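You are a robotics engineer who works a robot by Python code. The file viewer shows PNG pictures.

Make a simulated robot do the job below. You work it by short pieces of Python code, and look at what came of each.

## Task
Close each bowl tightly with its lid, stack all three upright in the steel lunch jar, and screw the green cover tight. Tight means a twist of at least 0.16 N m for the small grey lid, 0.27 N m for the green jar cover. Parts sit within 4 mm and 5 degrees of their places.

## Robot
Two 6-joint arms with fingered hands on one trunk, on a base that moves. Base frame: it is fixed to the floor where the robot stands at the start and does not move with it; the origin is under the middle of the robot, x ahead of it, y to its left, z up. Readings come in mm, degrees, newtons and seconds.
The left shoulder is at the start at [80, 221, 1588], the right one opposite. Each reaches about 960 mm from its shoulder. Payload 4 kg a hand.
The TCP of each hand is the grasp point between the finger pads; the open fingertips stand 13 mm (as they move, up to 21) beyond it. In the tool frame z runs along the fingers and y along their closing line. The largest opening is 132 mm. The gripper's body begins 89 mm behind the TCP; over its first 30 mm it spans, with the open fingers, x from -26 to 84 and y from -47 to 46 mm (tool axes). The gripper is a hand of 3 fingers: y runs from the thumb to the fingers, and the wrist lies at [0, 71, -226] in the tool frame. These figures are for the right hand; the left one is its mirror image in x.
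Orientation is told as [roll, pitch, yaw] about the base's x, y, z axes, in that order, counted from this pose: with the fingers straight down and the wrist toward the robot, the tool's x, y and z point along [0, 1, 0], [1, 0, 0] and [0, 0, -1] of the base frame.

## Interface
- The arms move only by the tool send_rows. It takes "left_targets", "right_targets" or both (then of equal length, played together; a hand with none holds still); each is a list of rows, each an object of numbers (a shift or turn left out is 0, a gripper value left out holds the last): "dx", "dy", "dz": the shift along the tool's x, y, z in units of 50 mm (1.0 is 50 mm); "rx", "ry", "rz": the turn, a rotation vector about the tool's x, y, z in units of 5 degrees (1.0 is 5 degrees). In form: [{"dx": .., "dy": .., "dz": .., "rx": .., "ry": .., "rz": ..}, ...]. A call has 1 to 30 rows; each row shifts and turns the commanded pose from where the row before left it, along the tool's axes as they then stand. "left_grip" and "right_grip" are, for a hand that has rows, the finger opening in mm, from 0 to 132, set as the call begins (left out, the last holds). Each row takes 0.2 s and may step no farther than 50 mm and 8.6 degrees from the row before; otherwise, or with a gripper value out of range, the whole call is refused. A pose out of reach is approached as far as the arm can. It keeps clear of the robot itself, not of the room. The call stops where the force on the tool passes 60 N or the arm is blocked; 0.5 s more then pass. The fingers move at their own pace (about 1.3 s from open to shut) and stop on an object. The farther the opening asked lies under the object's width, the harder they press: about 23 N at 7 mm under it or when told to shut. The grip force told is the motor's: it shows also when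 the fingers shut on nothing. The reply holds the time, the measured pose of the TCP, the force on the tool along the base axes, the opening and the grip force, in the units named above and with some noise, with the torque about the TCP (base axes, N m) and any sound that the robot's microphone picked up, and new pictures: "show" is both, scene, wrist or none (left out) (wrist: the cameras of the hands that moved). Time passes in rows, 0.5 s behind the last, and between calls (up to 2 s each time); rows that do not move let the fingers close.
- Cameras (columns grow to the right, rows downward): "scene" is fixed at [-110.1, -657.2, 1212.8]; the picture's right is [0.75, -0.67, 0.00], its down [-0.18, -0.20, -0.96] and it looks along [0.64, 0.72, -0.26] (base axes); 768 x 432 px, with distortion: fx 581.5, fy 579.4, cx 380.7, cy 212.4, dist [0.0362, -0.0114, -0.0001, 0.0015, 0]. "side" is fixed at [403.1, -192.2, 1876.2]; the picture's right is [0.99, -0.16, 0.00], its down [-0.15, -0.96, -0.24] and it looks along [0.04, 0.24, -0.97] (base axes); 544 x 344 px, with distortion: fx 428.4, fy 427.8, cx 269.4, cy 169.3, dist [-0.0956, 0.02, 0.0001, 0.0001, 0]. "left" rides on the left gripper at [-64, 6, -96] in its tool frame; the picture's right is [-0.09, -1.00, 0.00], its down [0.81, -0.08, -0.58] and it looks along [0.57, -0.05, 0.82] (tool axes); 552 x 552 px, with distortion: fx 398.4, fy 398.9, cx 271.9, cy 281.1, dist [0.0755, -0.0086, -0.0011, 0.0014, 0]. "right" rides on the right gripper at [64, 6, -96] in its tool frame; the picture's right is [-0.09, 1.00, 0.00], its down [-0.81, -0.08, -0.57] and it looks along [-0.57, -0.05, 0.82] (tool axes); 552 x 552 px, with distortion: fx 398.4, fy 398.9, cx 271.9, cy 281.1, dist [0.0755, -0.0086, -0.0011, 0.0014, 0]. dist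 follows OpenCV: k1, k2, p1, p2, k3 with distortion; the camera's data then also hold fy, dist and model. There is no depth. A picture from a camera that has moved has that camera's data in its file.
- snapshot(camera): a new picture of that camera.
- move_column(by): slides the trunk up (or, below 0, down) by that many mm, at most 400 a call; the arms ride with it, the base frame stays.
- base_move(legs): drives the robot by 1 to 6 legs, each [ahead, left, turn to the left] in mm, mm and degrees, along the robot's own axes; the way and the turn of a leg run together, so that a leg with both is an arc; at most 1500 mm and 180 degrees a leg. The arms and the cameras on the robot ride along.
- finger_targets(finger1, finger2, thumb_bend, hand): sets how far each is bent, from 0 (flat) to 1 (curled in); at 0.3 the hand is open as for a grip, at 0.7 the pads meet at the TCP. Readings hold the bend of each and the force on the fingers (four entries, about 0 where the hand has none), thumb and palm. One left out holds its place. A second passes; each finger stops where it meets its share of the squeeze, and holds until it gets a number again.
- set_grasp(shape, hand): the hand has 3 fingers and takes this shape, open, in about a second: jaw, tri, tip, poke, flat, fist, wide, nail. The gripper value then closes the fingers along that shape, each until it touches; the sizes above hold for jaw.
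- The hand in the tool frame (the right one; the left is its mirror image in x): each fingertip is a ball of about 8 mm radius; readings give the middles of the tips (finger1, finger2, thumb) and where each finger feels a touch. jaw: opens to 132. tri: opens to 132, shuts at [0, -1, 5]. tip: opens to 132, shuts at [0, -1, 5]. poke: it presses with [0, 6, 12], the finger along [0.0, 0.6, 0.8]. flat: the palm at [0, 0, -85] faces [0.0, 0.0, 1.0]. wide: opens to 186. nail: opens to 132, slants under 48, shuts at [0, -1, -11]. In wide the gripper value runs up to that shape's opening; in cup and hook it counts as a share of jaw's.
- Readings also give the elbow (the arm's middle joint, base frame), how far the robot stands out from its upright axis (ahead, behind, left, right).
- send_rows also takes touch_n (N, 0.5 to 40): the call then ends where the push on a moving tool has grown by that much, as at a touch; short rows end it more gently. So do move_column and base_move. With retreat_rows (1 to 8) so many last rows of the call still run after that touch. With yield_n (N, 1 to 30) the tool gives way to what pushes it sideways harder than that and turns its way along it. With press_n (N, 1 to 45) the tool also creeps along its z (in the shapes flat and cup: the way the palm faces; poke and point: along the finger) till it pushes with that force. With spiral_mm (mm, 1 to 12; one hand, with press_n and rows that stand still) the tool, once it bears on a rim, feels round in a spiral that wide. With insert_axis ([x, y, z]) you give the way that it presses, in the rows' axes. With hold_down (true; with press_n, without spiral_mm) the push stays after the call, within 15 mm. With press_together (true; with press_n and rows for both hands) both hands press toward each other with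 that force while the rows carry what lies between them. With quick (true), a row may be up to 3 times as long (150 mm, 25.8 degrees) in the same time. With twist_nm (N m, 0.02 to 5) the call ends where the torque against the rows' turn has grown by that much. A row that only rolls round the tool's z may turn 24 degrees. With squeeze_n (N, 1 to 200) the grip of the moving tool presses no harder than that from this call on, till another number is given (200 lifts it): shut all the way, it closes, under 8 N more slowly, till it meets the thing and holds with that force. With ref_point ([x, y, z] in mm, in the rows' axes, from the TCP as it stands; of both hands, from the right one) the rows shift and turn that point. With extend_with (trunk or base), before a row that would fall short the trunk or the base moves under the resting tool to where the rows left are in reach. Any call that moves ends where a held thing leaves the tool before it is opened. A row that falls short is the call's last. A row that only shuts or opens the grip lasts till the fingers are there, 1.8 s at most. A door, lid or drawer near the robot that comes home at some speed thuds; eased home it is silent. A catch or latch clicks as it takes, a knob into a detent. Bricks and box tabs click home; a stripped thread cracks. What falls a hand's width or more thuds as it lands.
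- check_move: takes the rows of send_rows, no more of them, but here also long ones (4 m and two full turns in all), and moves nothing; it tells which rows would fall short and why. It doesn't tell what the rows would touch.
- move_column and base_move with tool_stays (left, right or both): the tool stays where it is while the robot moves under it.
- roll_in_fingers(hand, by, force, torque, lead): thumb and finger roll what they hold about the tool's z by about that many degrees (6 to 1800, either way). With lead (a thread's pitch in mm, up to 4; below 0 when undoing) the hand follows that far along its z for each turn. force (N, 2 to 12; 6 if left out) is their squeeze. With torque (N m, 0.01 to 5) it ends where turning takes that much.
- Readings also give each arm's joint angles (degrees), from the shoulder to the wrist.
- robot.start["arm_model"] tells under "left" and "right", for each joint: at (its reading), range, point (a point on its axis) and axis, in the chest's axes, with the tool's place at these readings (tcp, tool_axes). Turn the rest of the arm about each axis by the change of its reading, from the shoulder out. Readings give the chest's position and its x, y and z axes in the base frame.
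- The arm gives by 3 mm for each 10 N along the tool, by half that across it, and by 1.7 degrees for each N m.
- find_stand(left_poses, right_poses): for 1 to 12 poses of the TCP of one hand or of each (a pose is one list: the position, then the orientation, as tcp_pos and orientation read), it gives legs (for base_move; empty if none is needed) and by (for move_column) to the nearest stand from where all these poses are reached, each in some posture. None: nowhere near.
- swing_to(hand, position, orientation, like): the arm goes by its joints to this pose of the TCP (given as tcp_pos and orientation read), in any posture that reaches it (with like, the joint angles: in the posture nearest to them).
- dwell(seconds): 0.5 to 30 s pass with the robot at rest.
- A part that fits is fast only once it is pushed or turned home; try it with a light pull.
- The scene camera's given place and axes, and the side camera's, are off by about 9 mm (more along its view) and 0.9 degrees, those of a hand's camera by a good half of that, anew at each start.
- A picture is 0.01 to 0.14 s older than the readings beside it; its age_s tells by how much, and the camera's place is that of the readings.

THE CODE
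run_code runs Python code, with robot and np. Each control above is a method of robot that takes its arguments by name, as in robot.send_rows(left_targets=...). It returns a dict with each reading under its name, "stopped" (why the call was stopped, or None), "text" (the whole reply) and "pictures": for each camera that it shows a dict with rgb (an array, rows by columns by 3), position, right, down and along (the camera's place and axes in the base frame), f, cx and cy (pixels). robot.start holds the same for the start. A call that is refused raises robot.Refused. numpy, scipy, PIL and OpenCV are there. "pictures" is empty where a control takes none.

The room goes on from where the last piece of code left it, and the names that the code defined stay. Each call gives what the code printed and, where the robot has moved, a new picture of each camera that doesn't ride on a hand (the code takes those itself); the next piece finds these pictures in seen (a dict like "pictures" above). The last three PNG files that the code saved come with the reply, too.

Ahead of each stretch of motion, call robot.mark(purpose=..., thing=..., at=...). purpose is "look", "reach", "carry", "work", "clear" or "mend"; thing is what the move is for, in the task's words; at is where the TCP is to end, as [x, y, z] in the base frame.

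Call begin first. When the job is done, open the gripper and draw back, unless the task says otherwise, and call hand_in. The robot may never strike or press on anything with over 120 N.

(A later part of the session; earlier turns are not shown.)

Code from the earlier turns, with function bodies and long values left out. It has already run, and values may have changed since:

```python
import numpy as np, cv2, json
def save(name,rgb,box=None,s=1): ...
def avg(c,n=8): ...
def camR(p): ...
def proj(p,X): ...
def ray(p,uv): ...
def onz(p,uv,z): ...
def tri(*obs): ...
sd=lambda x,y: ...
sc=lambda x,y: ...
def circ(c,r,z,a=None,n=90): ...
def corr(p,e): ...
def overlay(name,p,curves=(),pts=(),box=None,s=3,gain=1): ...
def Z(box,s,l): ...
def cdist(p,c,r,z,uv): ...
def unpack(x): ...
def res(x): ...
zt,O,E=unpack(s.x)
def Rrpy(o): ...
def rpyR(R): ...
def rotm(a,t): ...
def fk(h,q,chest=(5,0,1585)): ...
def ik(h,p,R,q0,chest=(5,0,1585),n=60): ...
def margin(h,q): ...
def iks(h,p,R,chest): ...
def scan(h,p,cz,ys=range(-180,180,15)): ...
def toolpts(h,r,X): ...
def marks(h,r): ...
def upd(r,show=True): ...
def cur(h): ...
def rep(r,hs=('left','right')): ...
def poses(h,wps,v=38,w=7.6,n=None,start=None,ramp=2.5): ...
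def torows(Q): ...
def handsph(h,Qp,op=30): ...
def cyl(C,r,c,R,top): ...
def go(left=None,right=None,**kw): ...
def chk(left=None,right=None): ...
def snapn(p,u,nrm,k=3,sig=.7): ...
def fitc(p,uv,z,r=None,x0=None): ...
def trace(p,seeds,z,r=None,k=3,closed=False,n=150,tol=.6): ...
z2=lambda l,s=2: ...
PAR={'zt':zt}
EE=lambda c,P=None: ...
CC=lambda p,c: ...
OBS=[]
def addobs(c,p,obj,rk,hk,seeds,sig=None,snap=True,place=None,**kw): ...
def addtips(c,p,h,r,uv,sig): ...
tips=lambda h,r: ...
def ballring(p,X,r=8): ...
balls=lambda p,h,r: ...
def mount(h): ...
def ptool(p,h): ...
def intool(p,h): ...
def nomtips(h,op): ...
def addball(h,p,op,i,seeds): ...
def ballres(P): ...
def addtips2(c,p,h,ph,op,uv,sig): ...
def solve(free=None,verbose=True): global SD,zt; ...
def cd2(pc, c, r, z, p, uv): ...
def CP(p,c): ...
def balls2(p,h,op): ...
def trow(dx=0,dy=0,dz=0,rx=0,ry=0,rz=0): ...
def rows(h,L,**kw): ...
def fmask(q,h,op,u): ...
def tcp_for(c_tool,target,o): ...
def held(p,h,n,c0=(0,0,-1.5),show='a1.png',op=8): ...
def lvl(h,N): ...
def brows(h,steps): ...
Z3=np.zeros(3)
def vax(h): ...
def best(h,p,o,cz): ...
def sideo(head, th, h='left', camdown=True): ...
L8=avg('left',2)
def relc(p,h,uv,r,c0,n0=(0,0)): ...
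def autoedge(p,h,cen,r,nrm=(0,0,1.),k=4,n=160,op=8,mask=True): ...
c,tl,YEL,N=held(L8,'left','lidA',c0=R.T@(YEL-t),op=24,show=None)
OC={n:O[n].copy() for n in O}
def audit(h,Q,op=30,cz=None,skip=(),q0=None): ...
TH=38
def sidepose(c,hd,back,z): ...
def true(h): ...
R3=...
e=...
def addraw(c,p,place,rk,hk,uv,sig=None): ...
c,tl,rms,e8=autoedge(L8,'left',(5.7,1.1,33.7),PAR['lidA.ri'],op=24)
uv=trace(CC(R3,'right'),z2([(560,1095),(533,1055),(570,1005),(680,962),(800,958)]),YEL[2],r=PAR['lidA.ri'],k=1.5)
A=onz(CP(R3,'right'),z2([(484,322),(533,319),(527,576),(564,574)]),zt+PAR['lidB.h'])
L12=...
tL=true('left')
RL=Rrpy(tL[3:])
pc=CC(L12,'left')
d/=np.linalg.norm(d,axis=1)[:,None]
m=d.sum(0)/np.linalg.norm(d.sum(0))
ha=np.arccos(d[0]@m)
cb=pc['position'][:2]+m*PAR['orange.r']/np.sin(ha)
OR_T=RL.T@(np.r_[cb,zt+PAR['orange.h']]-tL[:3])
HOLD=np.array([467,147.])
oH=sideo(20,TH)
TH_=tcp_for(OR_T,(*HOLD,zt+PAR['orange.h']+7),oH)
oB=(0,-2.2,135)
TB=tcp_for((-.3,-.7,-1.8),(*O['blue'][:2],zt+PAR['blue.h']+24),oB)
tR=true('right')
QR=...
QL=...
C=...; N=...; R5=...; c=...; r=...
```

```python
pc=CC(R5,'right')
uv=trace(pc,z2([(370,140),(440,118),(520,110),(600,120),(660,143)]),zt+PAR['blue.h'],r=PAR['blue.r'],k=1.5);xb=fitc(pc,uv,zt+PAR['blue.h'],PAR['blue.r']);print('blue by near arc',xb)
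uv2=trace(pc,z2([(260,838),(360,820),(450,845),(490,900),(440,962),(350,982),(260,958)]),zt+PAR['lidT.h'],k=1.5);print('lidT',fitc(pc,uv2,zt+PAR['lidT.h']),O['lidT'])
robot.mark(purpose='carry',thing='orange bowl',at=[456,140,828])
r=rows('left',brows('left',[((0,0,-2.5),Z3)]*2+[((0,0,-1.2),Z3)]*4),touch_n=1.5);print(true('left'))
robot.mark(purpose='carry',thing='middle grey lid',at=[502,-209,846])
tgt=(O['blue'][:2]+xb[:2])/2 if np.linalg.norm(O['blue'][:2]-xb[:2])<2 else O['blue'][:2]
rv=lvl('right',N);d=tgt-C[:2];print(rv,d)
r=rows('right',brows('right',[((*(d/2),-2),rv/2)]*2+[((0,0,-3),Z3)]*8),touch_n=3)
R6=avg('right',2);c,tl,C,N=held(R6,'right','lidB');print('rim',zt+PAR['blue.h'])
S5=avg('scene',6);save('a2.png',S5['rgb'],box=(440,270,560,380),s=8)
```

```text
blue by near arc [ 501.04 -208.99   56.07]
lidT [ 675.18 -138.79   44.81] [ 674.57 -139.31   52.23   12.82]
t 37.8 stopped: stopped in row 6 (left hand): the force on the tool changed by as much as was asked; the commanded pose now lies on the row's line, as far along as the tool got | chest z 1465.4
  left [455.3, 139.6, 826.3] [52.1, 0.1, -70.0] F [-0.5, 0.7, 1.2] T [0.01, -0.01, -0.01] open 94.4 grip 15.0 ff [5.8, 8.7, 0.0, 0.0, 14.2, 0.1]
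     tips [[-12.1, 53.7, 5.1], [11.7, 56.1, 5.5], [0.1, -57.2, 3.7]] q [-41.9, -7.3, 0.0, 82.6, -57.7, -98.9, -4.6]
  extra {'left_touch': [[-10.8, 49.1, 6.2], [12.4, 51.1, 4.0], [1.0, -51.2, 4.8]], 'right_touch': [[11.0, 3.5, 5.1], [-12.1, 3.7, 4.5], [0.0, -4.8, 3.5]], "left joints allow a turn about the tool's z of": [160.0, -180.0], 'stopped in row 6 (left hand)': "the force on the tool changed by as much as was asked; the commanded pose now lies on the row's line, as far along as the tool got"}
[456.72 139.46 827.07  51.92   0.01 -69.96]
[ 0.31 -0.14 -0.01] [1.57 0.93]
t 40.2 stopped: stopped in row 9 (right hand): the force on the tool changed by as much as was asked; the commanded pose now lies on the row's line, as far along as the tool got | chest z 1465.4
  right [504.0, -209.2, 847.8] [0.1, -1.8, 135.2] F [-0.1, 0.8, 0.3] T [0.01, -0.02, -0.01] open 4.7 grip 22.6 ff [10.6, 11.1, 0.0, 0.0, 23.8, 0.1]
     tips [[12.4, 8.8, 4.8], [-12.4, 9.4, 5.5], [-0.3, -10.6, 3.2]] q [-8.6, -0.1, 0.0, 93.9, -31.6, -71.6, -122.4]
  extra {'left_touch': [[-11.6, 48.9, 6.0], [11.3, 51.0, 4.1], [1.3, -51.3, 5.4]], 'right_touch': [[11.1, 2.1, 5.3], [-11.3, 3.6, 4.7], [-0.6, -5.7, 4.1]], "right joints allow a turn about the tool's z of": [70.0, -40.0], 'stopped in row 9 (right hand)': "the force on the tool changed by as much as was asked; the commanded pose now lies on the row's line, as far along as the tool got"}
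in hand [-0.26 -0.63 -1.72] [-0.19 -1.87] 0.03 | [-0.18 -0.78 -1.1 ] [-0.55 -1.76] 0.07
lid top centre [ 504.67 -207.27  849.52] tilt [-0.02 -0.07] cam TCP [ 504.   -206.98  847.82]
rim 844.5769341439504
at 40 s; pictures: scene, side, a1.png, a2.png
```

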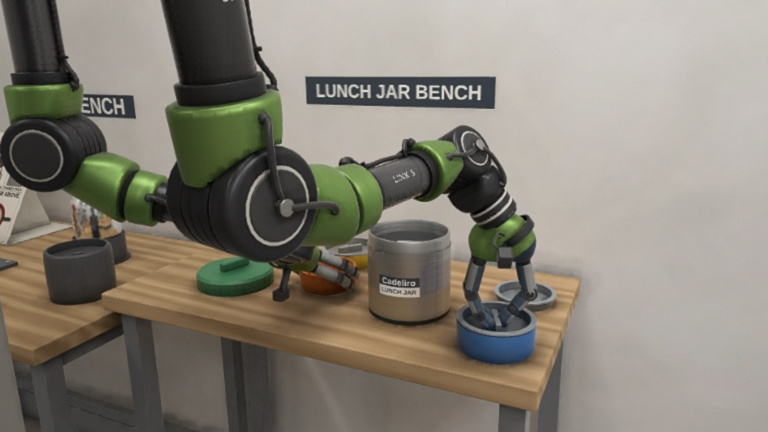

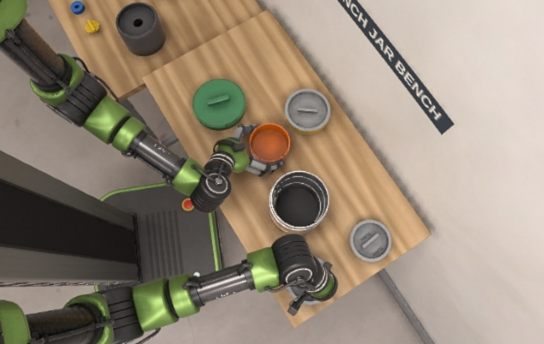

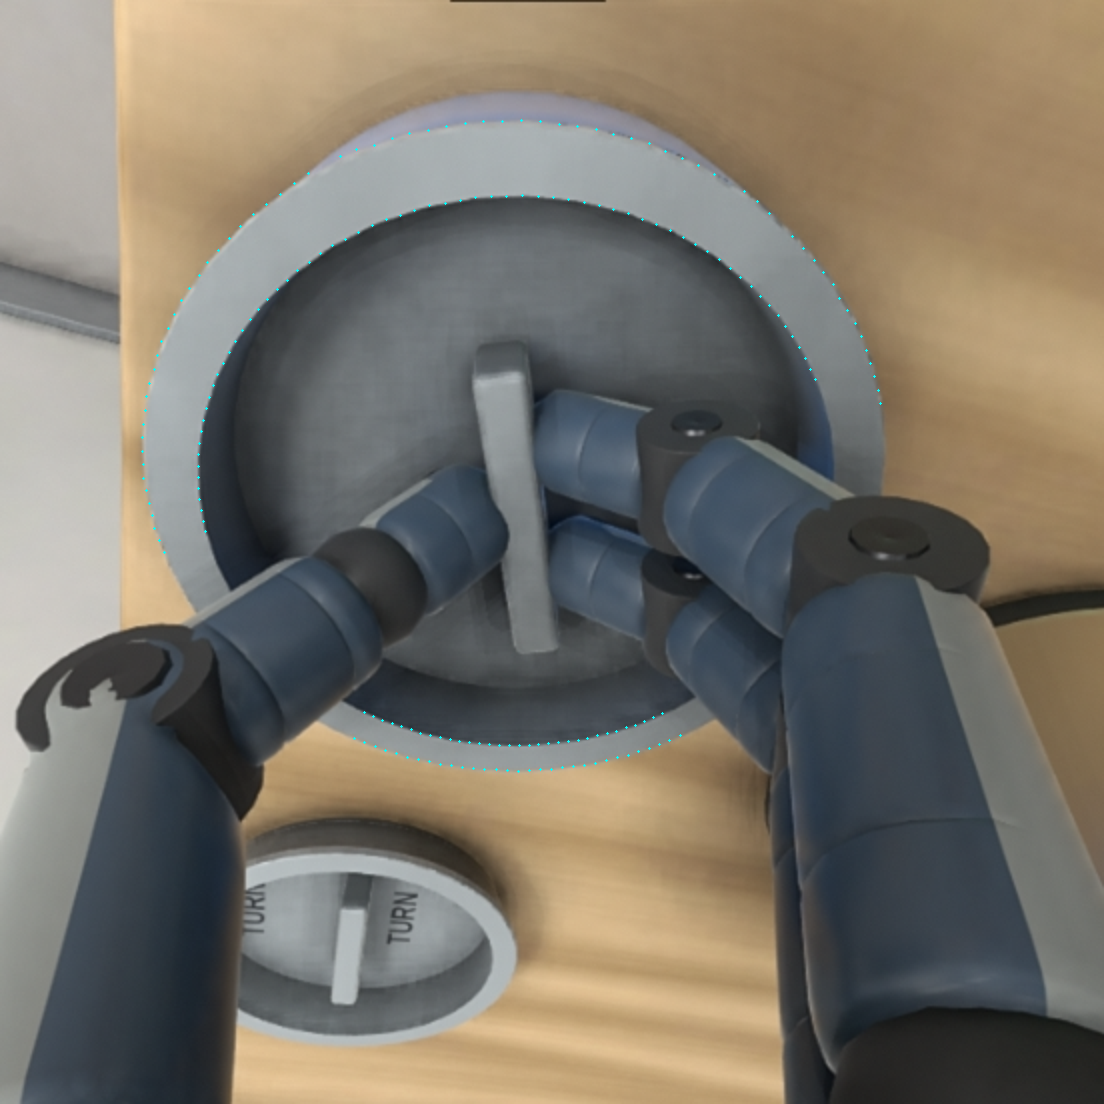

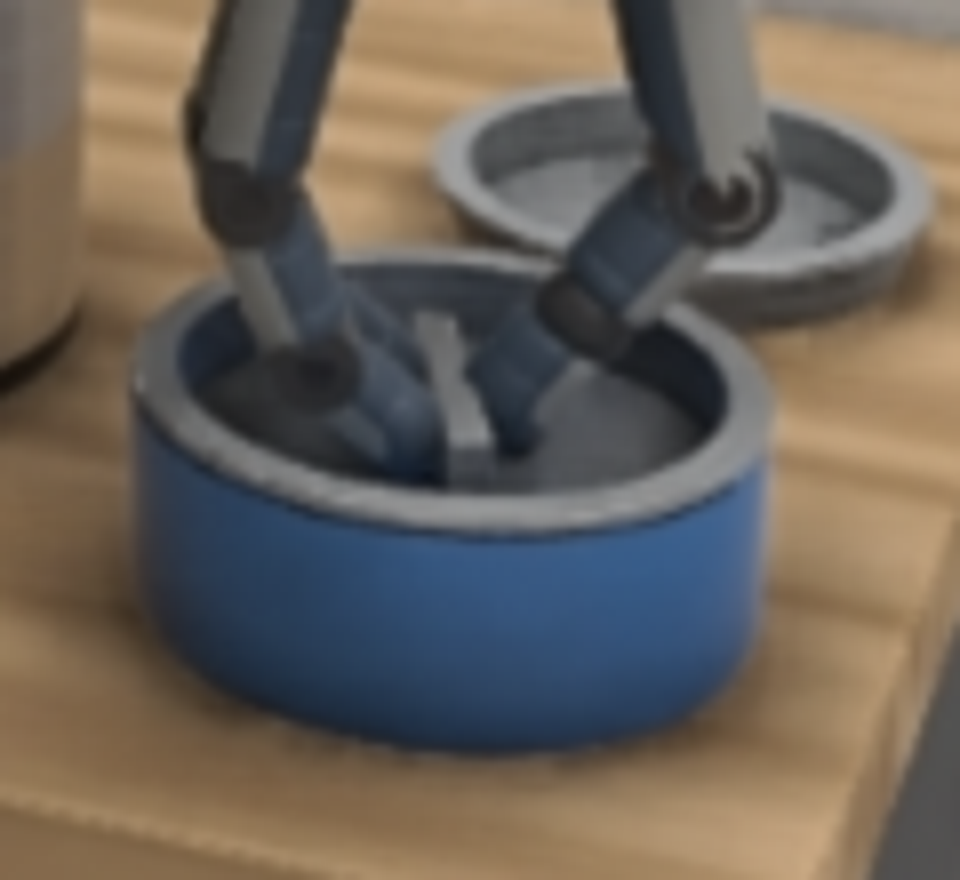

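```python
robot.mark(purpose='work',thing='middle grey lid on the blue bowl',at=[504,-208,845])
r=rows('right',[trow()]*8,press_n=27,insert_axis=vax('right'))
R7=avg('right',2);c,tl,C,N=held(R7,'right','lidB')
S5=avg('scene',6);save('a2.png',S5['rgb'],box=(440,270,560,380),s=8)
```

```text
t 42.0 stopped: None | chest z 1465.6
  right [504.7, -209.2, 845.4] [-0.3, -1.6, 135.1] F [-2.1, -1.9, 24.3] T [-0.04, 0.08, 0.0] open 6.9 grip 22.6 ff [18.0, 18.1, 0.0, 0.1, 34.0, 0.0]
     tips [[12.1, 8.6, 4.3], [-12.5, 10.2, 3.9], [-0.4, -8.8, 2.6]] q [-8.5, 0.3, 0.0, 92.8, -31.7, -70.7, -122.0]
  extra {'left_mean force': [-0.05, -0.29, -0.64], 'left_touch': [[-10.7, 49.4, 6.0], [10.7, 50.4, 4.1], [1.4, -50.7, 4.8]], 'right_mean force': [-2.66, -0.89, 19.96], 'right_touch': [[11.9, 6.0, 9.1], [-11.1, 5.8, 7.9], [-0.6, -6.3, 5.9]], "right joints allow a turn about the tool's z of": [80.0, -40.0], 'heard': 'snap'}
in hand [-0.24  0.16 -2.57] [ 0.07 -1.63] 0.03 | [-0.17  0.08 -2.05] [-0.18 -1.59] 0.05
lid top centre [ 502.63 -207.85  848.3 ] tilt [-0.1   0.01] cam TCP [ 502.53 -208.08  845.73]
at 42 s; pictures: scene, side, a1.png, a2.png
```

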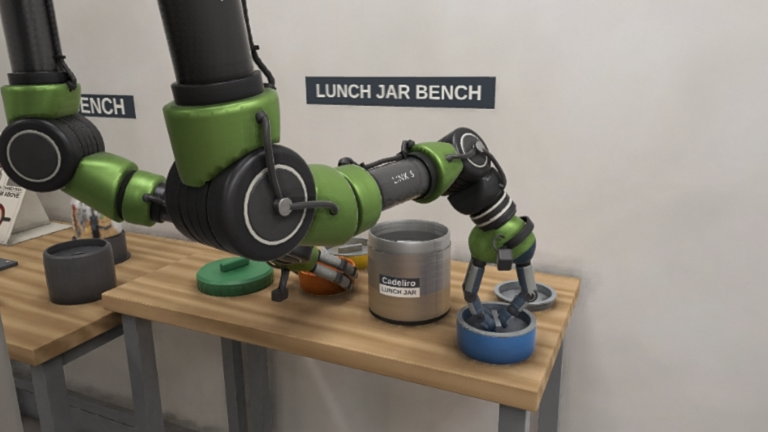

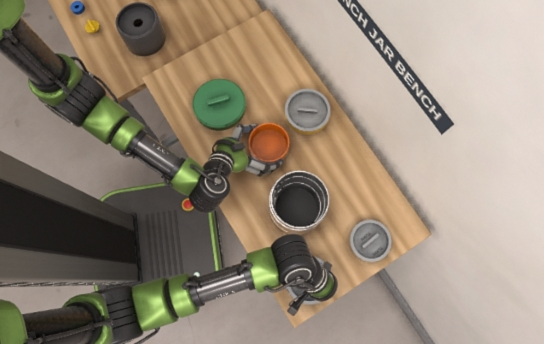

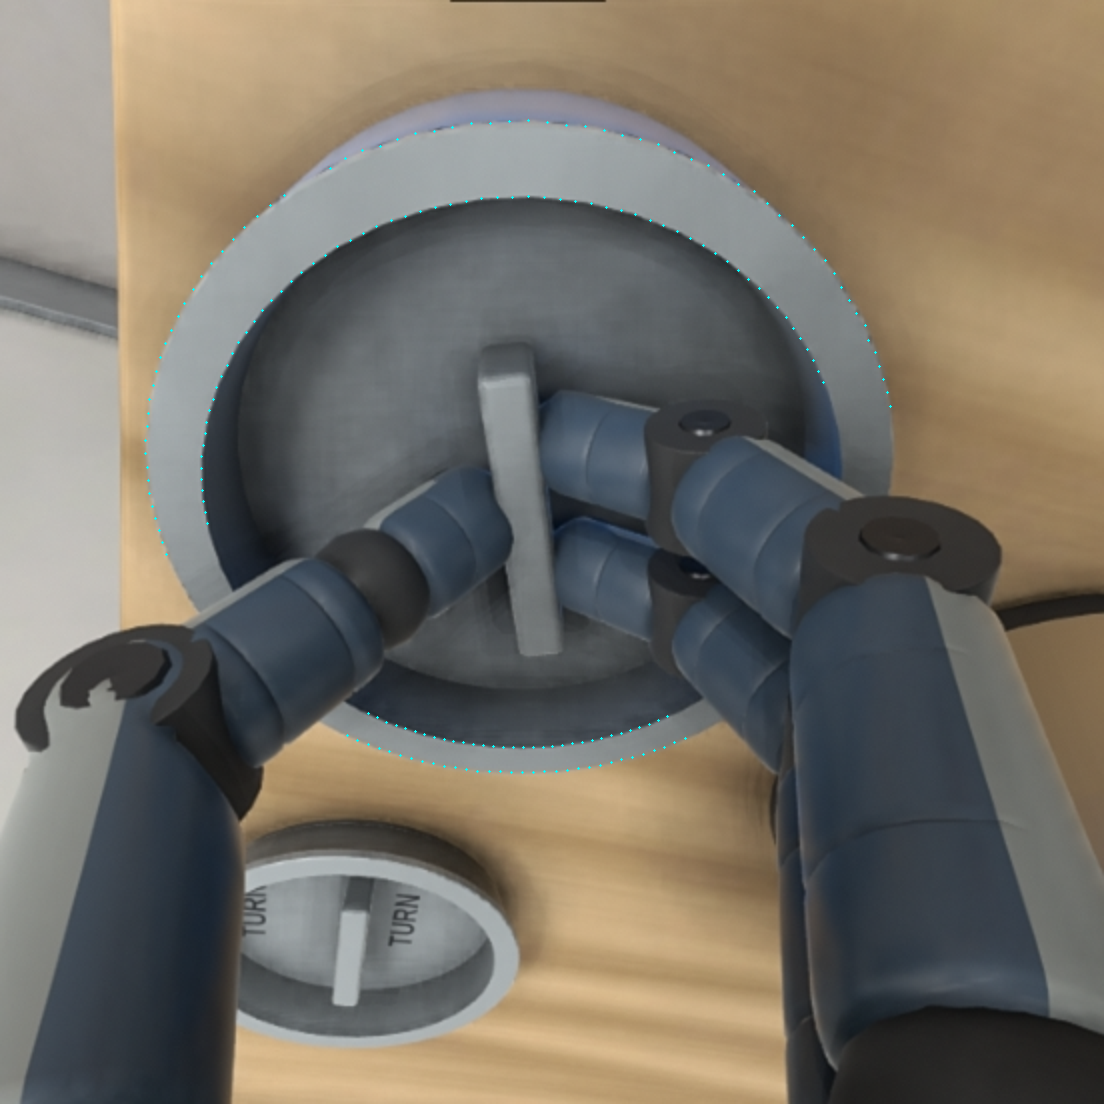

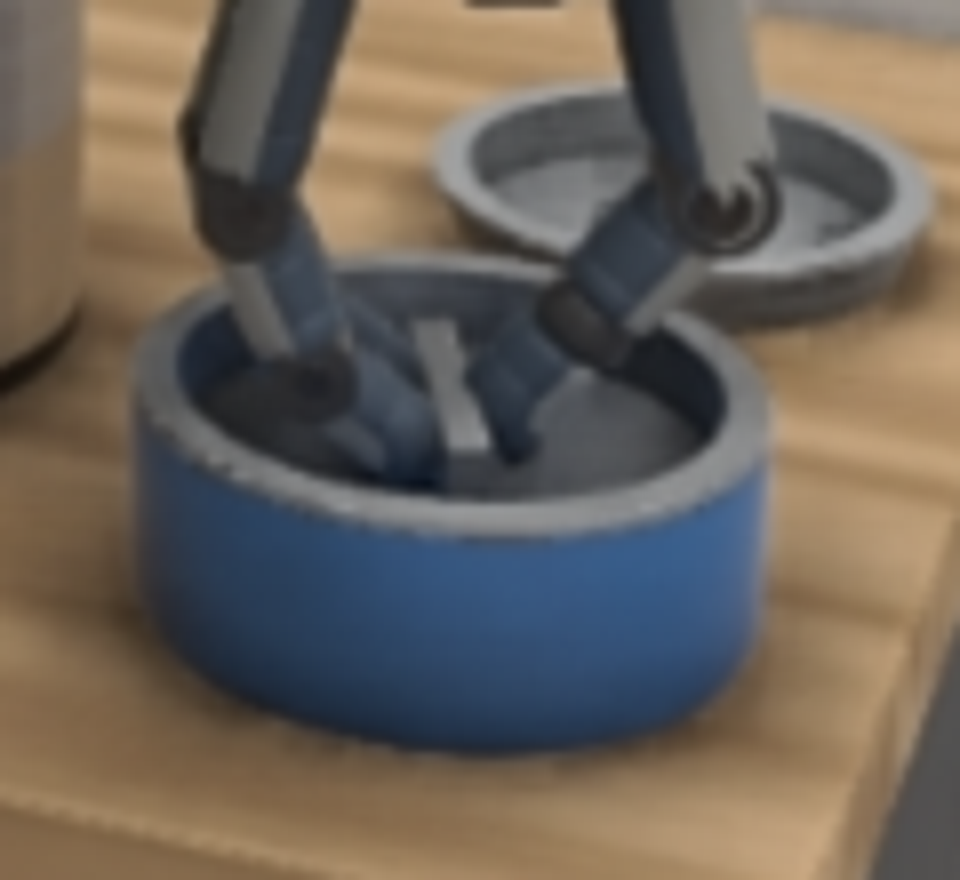

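```python
BLU=C.copy();BLU_YAW=135.1;OC['blue']=np.array([C[0],C[1],56,C[2]-zt])
s0=true('right');s0[2]-=6.5
QR=poses('right',[(s0[0]+2,s0[1]+1,872,0,-1,134),(590,-174,888,0,0,126),(668,-142,868,0,0,119),(674.8,-139.2,839,0,0,118.4)],start=s0,v=32)
audit('right',QR,op=22,skip=('blue',))
robot.mark(purpose='reach',thing='small grey lid',at=[675,-139,816])
r=go(right=QR,right_grip=22);rep(r,['right'])
R8=avg('right',2);t,R=ptool(R8,'right');c,tl,C,N=held(R8,'right','lidT',c0=R.T@(np.r_[O['lidT'][:2],zt+PAR['lidT.h']]-t),op=22)
```

```text
right 10 rows; margins [44, 42, 38, 36, 35, 34, 34, 36, 38, 39, 33] q end [-14.  39.  36. -42. -69. -91.] max dq 12
   clear {'table': 22, 'jar': 46, 'lidT': 9}
t 45.3 stopped: None | chest z 1465.9
  right [675.8, -141.3, 832.6] [0.2, -0.1, 118.4] F [0.0, -0.2, 0.4] T [-0.02, 0.03, 0.02] open 23.3 grip 0.2 ff [0.0, 0.0, 0.0, 0.0, 0.1, 0.1]
     tips [[11.9, 19.5, 4.7], [-11.7, 18.7, 4.7], [0.4, -19.8, 4.2]] q [-14.3, 38.3, 0.0, 34.7, -42.1, -68.0, -89.7]
  extra {'left_touch': [[-11.6, 49.4, 6.4], [11.1, 51.0, 3.5], [1.7, -50.5, 4.8]], "right joints allow a turn about the tool's z of": [10.0, -60.0]}
in hand [ 0.99  0.92 14.72] [-0.31 -0.23] 0.02 | [ 0.86  0.8  15.68] [-0.76 -0.13] 0.06
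lid top centre [ 672.55 -137.91  817.49] tilt [-0.    0.07] cam TCP [ 673.96 -138.24  832.2 ]
at 45 s; pictures: scene, side, a1.png
```

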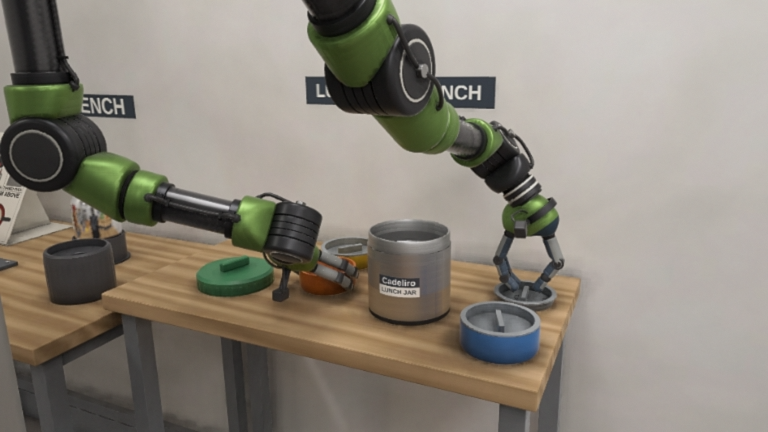

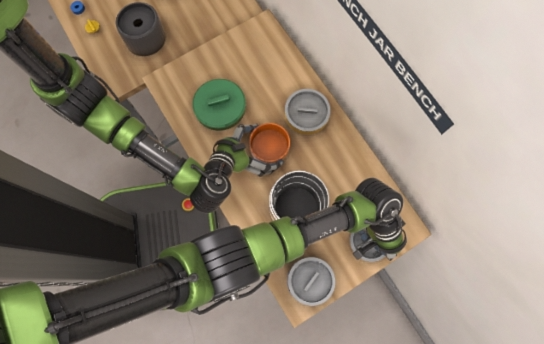

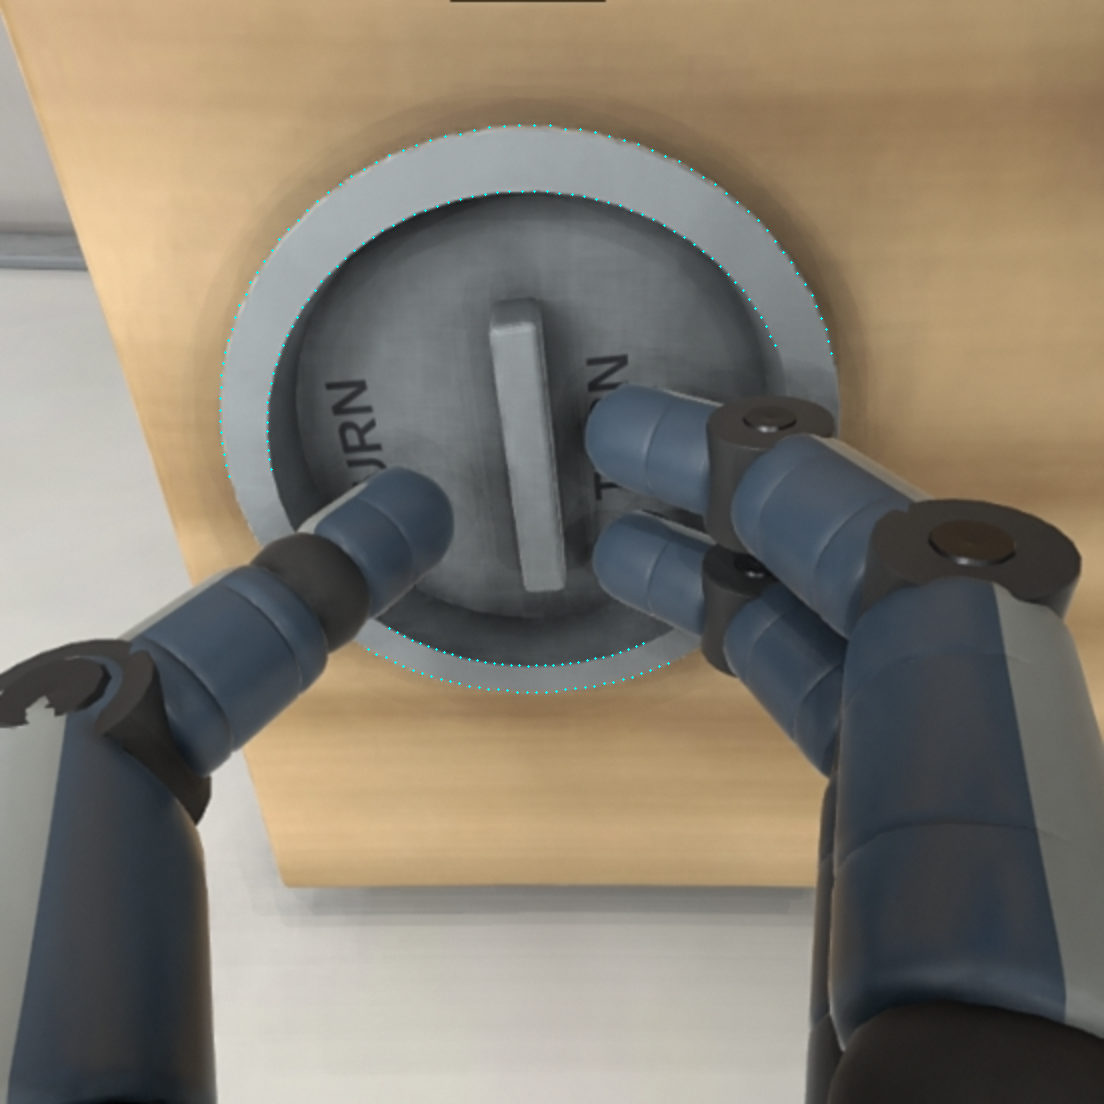

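```python
r=rows('right',[trow(.4,.5,4),trow(.4,.5,4)]+[trow(0,0,2)]*6,touch_n=2.5);print(true('right'))
if r['stopped']:
    r=rows('right',[trow()],right_grip=0)
    R9=avg('right',2);c,tl,C,N=held(R9,'right','lidT')
D3=avg('side',6);S3=avg('scene',6)
tL=true('left');ORC=tL[:3]+Rrpy(tL[3:])@OR_T;print('orange rim centre',ORC)
pc=CC(D3,'side');uv=trace(pc,proj(pc,circ(ORC,52,840.6,n=8)),840.6,closed=True,k=1.5);print('side cam',fitc(pc,uv,840.6))
uvb=trace(pc,proj(pc,circ((508,-213),56,848,n=8)),848,closed=True,k=2);print('blue',fitc(pc,uvb,848))
overlay('a2.png',pc,[circ(ORC,52,840.6)],[uv,uvb],box=(210,100,360,320),s=5)
```

```text
t 47.5 stopped: stopped in row 8 (right hand): the force on the tool changed by as much as was asked; the commanded pose now lies on the row's line, as far along as the tool got | chest z 1465.9
  right [676.1, -140.5, 816.8] [0.2, 0.0, 118.5] F [-0.5, -0.1, 1.1] T [-0.07, -0.03, 0.02] open 21.7 grip 0.1 ff [0.0, 0.0, 0.0, 0.0, 2.4, 0.0]
     tips [[11.9, 19.5, 4.7], [-11.7, 18.7, 4.7], [0.0, -19.2, 3.9]] q [-14.4, 41.4, 0.0, 26.1, -43.9, -64.0, -85.4]
  extra {'left_touch': [[-11.4, 48.8, 6.1], [11.3, 52.2, 3.9], [1.5, -51.4, 5.8]], 'right_touch': [None, None, [-1.1, -21.2, 14.5]], "right joints allow a turn about the tool's z of": [0.0, -60.0], 'stopped in row 8 (right hand)': "the force on the tool changed by as much as was asked; the commanded pose now lies on the row's line, as far along as the tool got"}
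[ 674.41 -138.95  816.68    0.19   -0.08  118.61]
t 48.8 stopped: None | chest z 1465.9
  right [675.0, -139.1, 817.0] [0.2, 0.0, 118.4] F [0.1, 0.5, 0.2] T [-0.02, 0.03, -0.01] open 7.5 grip 22.8 ff [1.3, 1.2, 0.0, 0.0, 3.2, 0.0]
     tips [[13.1, 15.5, 4.8], [-12.1, 14.2, 5.5], [0.7, -7.4, 3.9]] q [-14.3, 41.4, 0.0, 26.0, -43.9, -64.0, -85.4]
  extra {'left_mean force': [-0.15, -0.26, 0.51], 'left_touch': [[-10.6, 48.8, 6.7], [11.4, 51.9, 4.4], [0.5, -51.7, 5.6]], 'right_mean force': [0.34, -0.46, 2.22], 'right_touch': [[10.4, 7.9, 5.8], [-11.9, 7.3, 5.2], [-1.5, -2.6, 7.9]], "right joints allow a turn about the tool's z of": [0.0, -60.0]}
in hand [-0.66  2.29  1.64] [-2.   1.5] 0.07 | [ 0.58  3.83 -0.04] [-0.65 -0.12] 0.05
lid top centre [ 673.28 -136.81  814.49] tilt [-0.77 -2.28] cam TCP [ 673.81 -139.14  816.12]
orange rim centre [466.98 145.12 839.97]
side cam [466.3  145.52  53.18]
blue [ 508.15 -210.85   55.73]
at 49 s; pictures: scene, side, a1.png, a2.png
```

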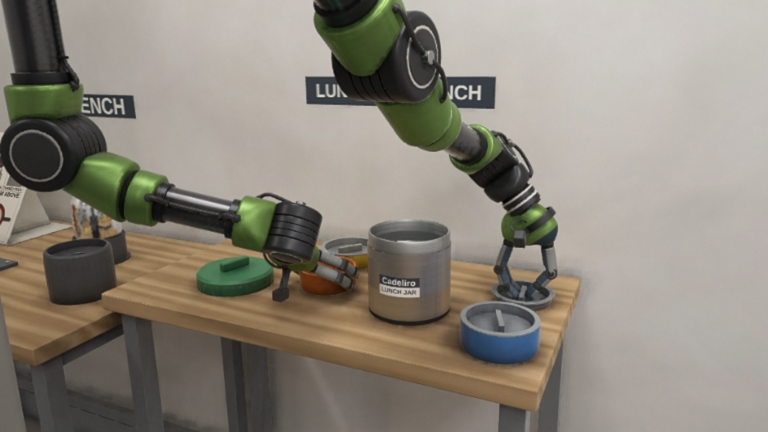

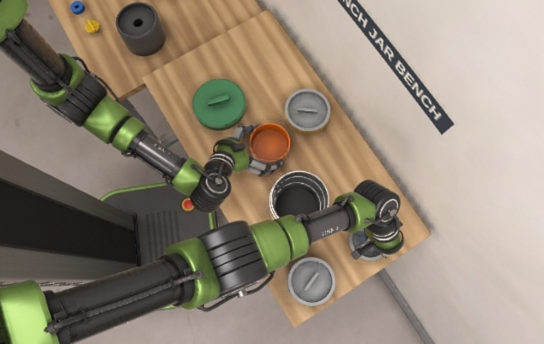

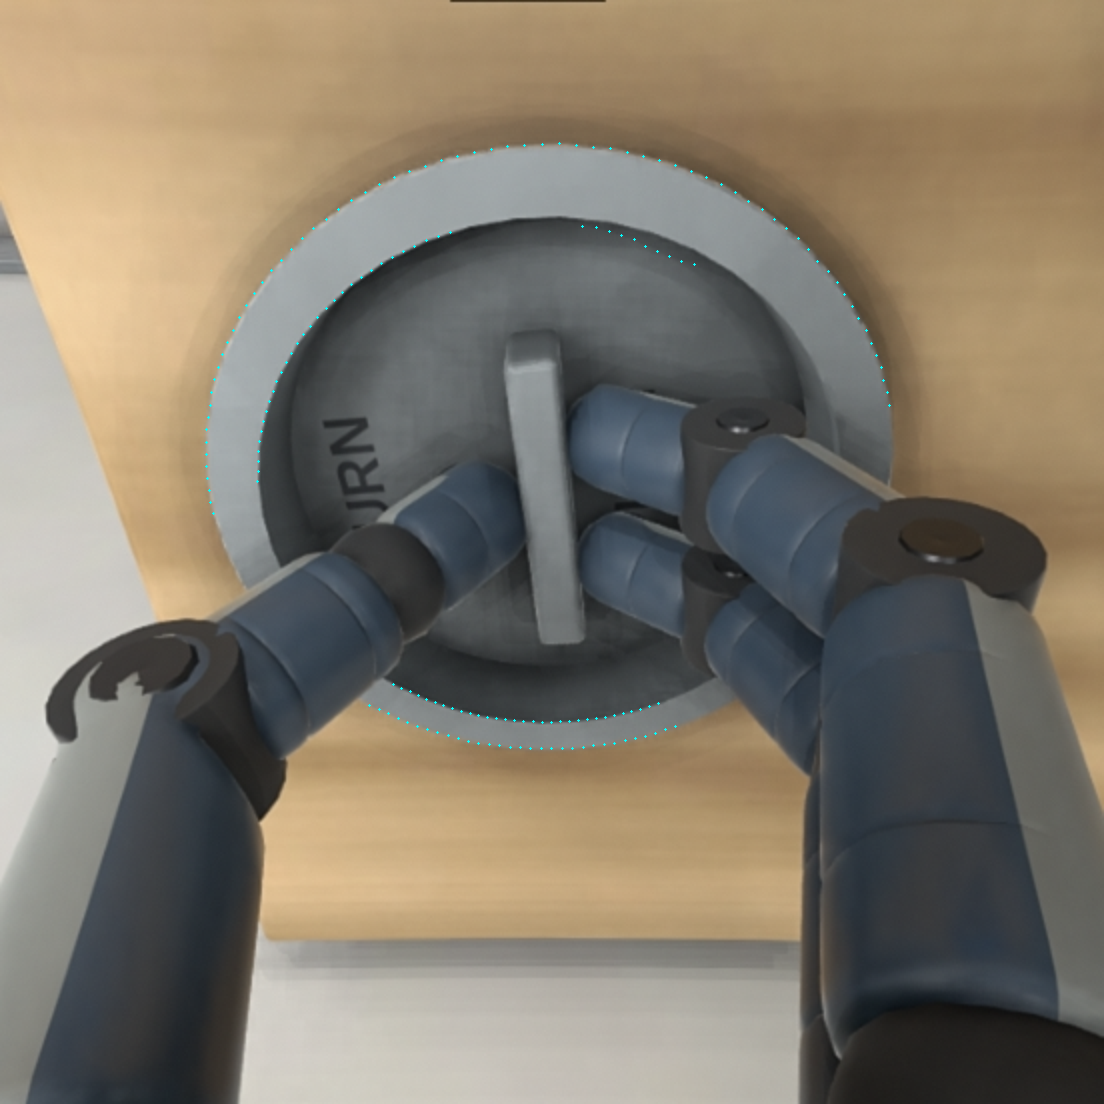

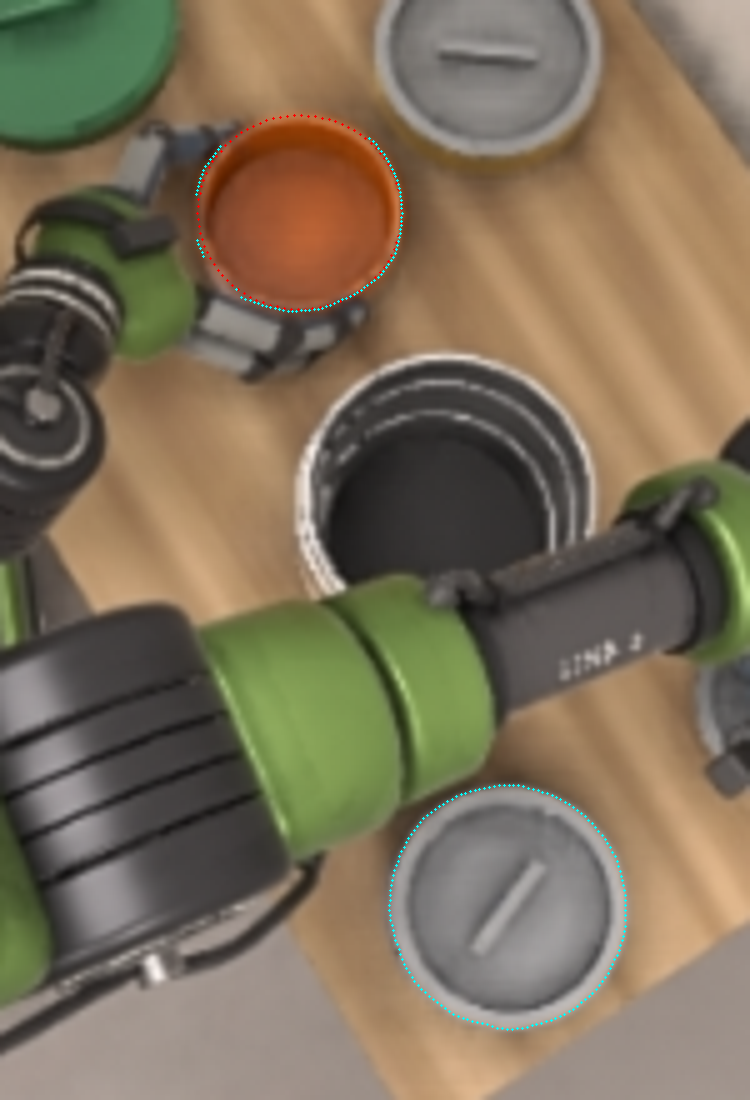

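```python
r=upd(robot.dwell(seconds=0.6));rep(r,['right'])
R9=avg('right',2);c,tl,C,N=held(R9,'right','lidT',c0=(.6,3,-1))
```

```text
t 49.4 stopped: None | chest z 1465.9
  right [674.9, -138.8, 817.3] [0.2, -0.1, 118.5] F [-0.3, -0.3, 0.8] T [0.02, 0.03, 0.0] open 8.8 grip 22.6 ff [9.6, 10.7, 0.0, 0.0, 19.8, 0.1]
     tips [[12.1, 12.3, 4.1], [-12.6, 12.9, 3.7], [-0.9, -6.9, 2.4]] q [-14.3, 41.2, 0.0, 26.6, -43.7, -64.2, -85.7]
  extra {'left_mean force': [-0.12, -0.03, 0.47], 'left_touch': [[-11.5, 49.7, 6.7], [11.0, 52.3, 4.6], [0.7, -51.1, 5.0]], 'right_mean force': [-0.03, -0.05, 0.41], 'right_touch': [[11.7, 7.7, 3.8], [-11.0, 7.7, 4.5], [-0.3, -1.2, 3.3]]}
in hand [ 0.63  3.44 -2.31] [ 0.01 -2.04] 0.03 | [ 0.53  3.34 -1.49] [-0.26 -2.02] 0.05
lid top centre [ 671.56 -136.08  818.74] tilt [-0.66  1.72] cam TCP [ 673.74 -138.8   816.42]
at 49 s; pictures: scene, side, a1.png
```

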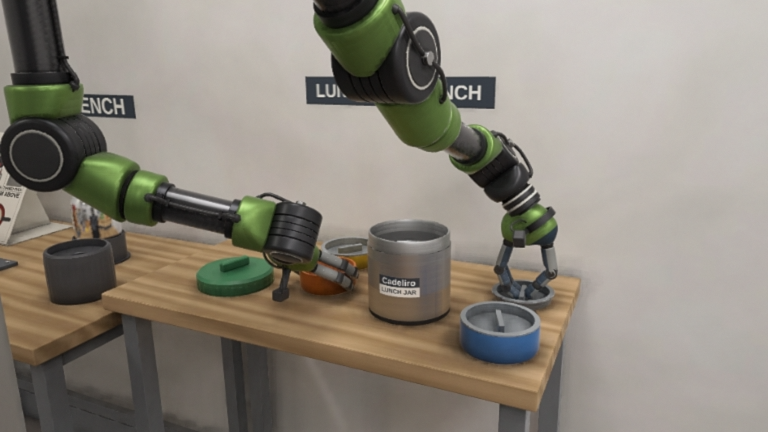

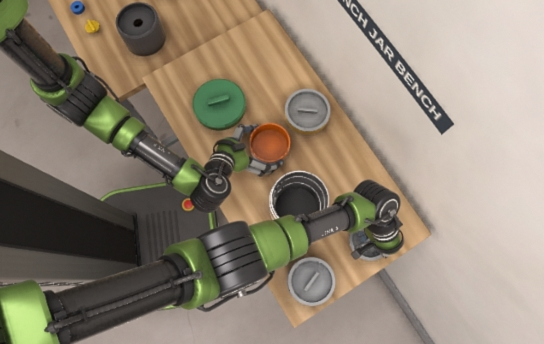

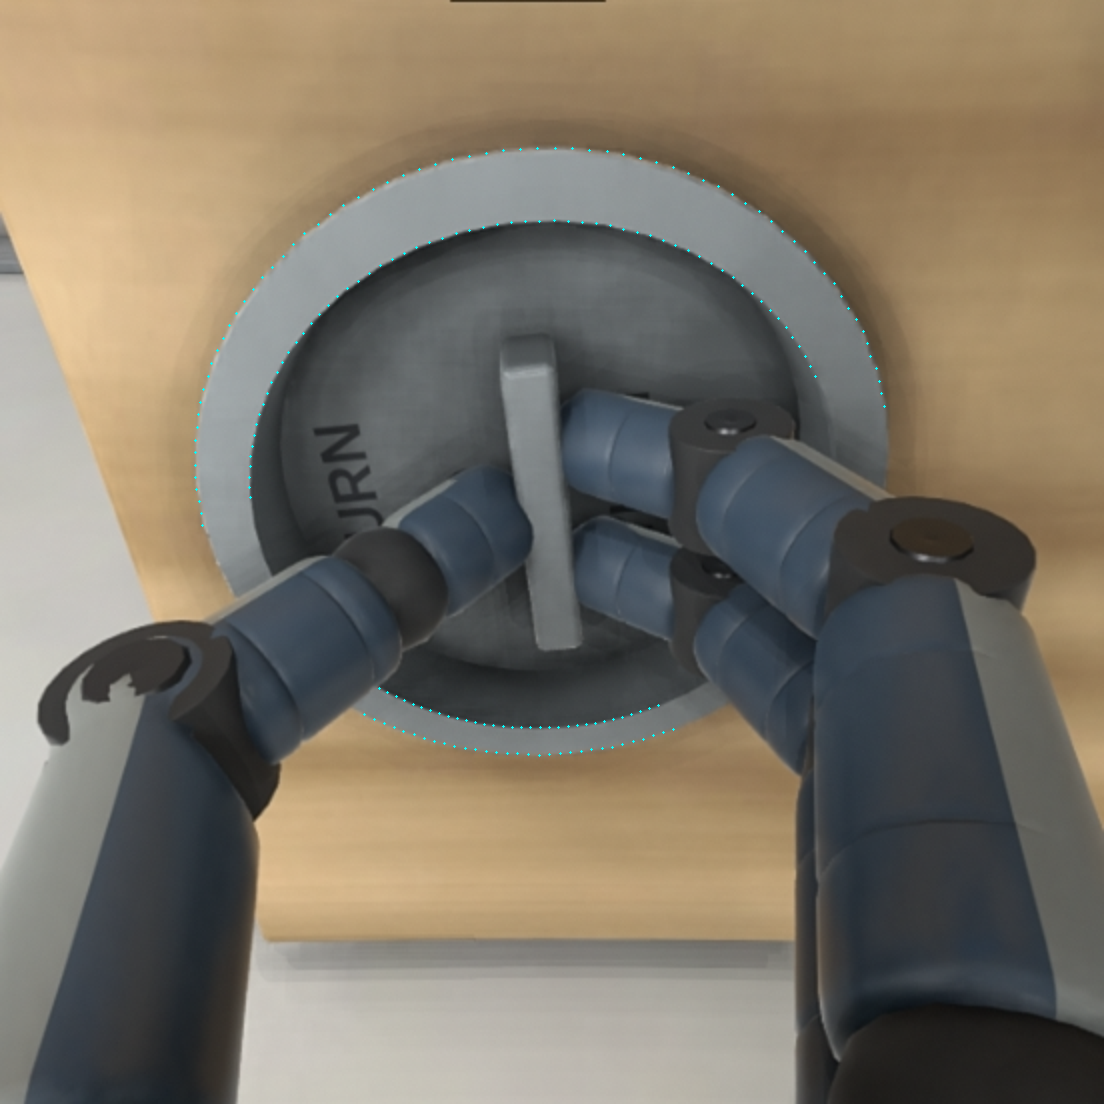

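```python
np.set_printoptions(precision=1)
BLU=np.array([508.1,-210.9,848.]);OC['blue'][:2]=BLU[:2];OC.pop('lidT',None)
ORC=np.array([466.7,145.3,840.3]);cT=c.copy()
def hands(Ql,Qr,opl=100,opr=8):
    Cl,rl=handsph('left',Ql,opl);m=1e9
    for q in Qr:
        Cr,rr=handsph('right',q,opr);m=min(m,(np.linalg.norm(Cl[:,None]-Cr[None],axis=2)-rl[:,None]-rr[None]).min())
    return round(float(m),1)
def lidpose(cen,yaw,ct=None,pitch=-2.,roll=0): o=(roll,pitch,yaw);return np.r_[tcp_for(cT if ct is None else ct,cen,o),o]
Y0=72
tR=true('right');TT=lidpose(ORC+[0,0,24],Y0)
QR=poses('right',[(tR[0]-1,tR[1]+7,850,0,-1,117),(660,-60,882,0,-2,108),(622,35,888,0,-2,97),(545,115,888,0,-2,84),(TT[0]+10,TT[1]-3,880,0,-2,74),TT],start=tR,v=32)
qr=audit('right',QR,op=8);print('lid-jar',min(np.linalg.norm(q[:2]-O['jar'][:2])-68-52 for q in QR),'hands',hands(tL,QR))
QS=np.array([lidpose(ORC+[0,0,5],y) for y in np.arange(Y0,-119,-8)]);audit('right',QS,op=8,q0=qr);print([hands(tL,[q]) for q in QS])
QS2=np.r_[[QR[0]],QS[::2]];print(robot.check_move(right_targets=torows(np.r_[QR[::2],QS[::2]]))['text'])
```

```text
right 15 rows; margins [26, 32, 40, 35, 30, 27, 24, 22, 20, 17, 13, 9, 3, 0, -1, 0] q end [ -46.   36.   44.  -17. -115.  -28.] max dq 7
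   clear {'wall': 58, 'table': 0, 'jar': 29, 'yellow': 52}
lid-jar 13.23600499839992 hands 17.5
right 23 rows; margins [4, 3, 3, 2, 2, 2, 3, 4, 5, 7, 9, 11, 14, 18, 22, 25, 30, 34, 38, 43, 47, 44, 35, 25] q end [-41.  15.  75.  20. -57. 147.] max dq 9
   clear {'table': 25, 'jar': 59, 'yellow': 47}
[14.5, 14.7, 15.6, 16.7, 14.7, 13.3, 12.6, 12.5, 13.3, 14.7, 16.7, 18.2, 17.8, 18.2, 17.4, 17.6, 18.7, 18.3, 18.6, 19.7, 20.1, 20.7, 19.6, 18.8]
every row is in reach
right fingertips at the last pose, as now bent (base frame): [[477.0, 133.0, 840.0], [454.0, 139.0, 840.0], [470.0, 154.0, 842.0]]
at 49 s; pictures: scene, side
```

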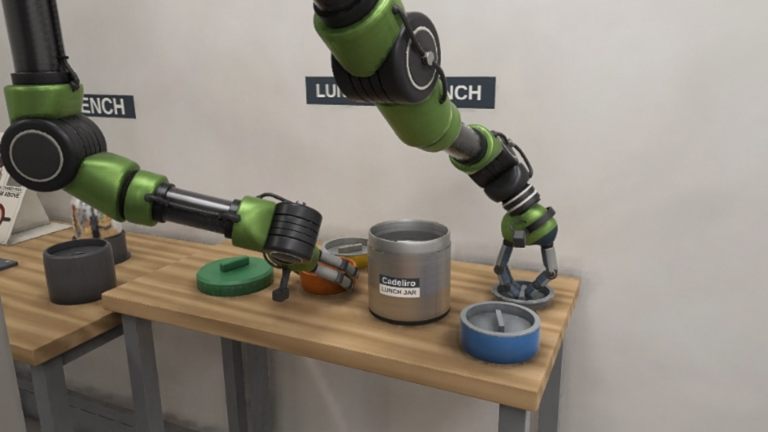

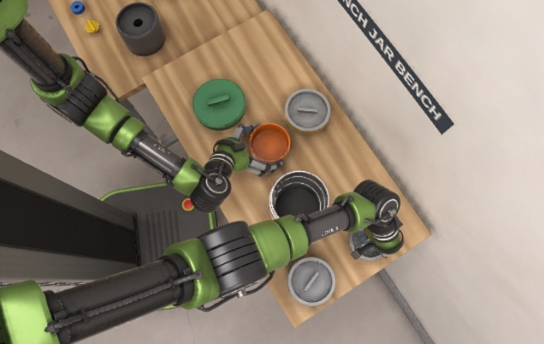

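```python
Y0=78;TT=lidpose(ORC+[0,0,21],Y0)
QR=poses('right',[(tR[0]-1,tR[1]+7,845,0,-1,118),(664,-55,872,0,-2,112),(627,42,876,0,-2,104),(548,120,876,0,-2,92),(TT[0]+14,TT[1]-3,868,0,-2,81),TT],start=tR,v=32)
qr=audit('right',QR,op=8);print('lid-jar',min(np.linalg.norm(q[:2]-O['jar'][:2])-68-52 for q in QR),'hands',hands(tL,QR))
c=robot.check_move(right_targets=torows(QR));print(c['text'])
if 'fall short' not in c['text']:
    robot.mark(purpose='carry',thing='small grey lid',at=[float(TT[0]),float(TT[1]),845.])
    r=go(right=QR);rep(r)
    R10=avg('right',2);c,tl,C,N=held(R10,'right','lidT',c0=cT);L14=avg('left',2);save('a2.png',L14['rgb'],s=2);print(true('left'))
```

```text
right 15 rows; margins [26, 32, 40, 37, 34, 32, 29, 25, 21, 19, 21, 16, 10, 5, 2, 1] q end [ -47.   36.   45.  -20. -113.  -34.] max dq 7
   clear {'wall': 58, 'table': 0, 'jar': 25, 'yellow': 39}
lid-jar 21.226222385198355 hands 17.5
every row is in reach
right fingertips at the last pose, as now bent (base frame): [[459.0, 157.0, 856.0], [483.0, 152.0, 856.0], [467.0, 136.0, 857.0]]
t 52.8 stopped: None | chest z 1467.1
  left [454.9, 141.0, 825.4] [52.1, 0.0, -69.9] F [0.8, 0.7, 0.8] T [0.07, 0.02, 0.02] open 95.0 grip 16.7 ff [6.7, 9.5, 0.0, 0.1, 15.8, 0.0]
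     tips [[-12.2, 53.8, 5.2], [12.3, 57.9, 5.4], [0.1, -57.2, 3.7]] q [-42.0, -7.4, 0.0, 82.7, -57.8, -99.0, -4.6]
  right [468.5, 142.4, 861.1] [0.1, -2.2, 77.9] F [-0.1, 0.4, -0.5] T [0.0, 0.0, 0.0] open 8.3 grip 22.8 ff [9.4, 9.6, 0.0, 0.0, 20.0, 0.0]
     tips [[12.1, 12.3, 4.1], [-12.6, 12.9, 3.7], [-0.9, -6.9, 2.4]] q [-46.6, 35.9, 0.0, 44.5, -20.1, -112.5, -33.5]
  extra {'left_touch': [[-11.2, 48.9, 6.2], [11.7, 51.8, 4.0], [1.0, -51.4, 4.9]], 'right_touch': [[12.2, 7.6, 3.8], [-12.6, 8.3, 3.6], [-0.1, -1.1, 3.2]], "right joints allow a turn about the tool's z of": [210.0, -140.0]}
in hand [ 0.5  3.5 -2.2] [ 0.1 -3.1] 0.03 | [ 0.5  3.4 -1.2] [-0.5 -3. ] 0.07
lid top centre [467.7 146.9 862.7] tilt [0.4 0.8] cam TCP [467.4 143.5 860.4]
[456.  140.2 826.4  51.9  -0.1 -69.9]
at 53 s; pictures: scene, side, a1.png, a2.png
```

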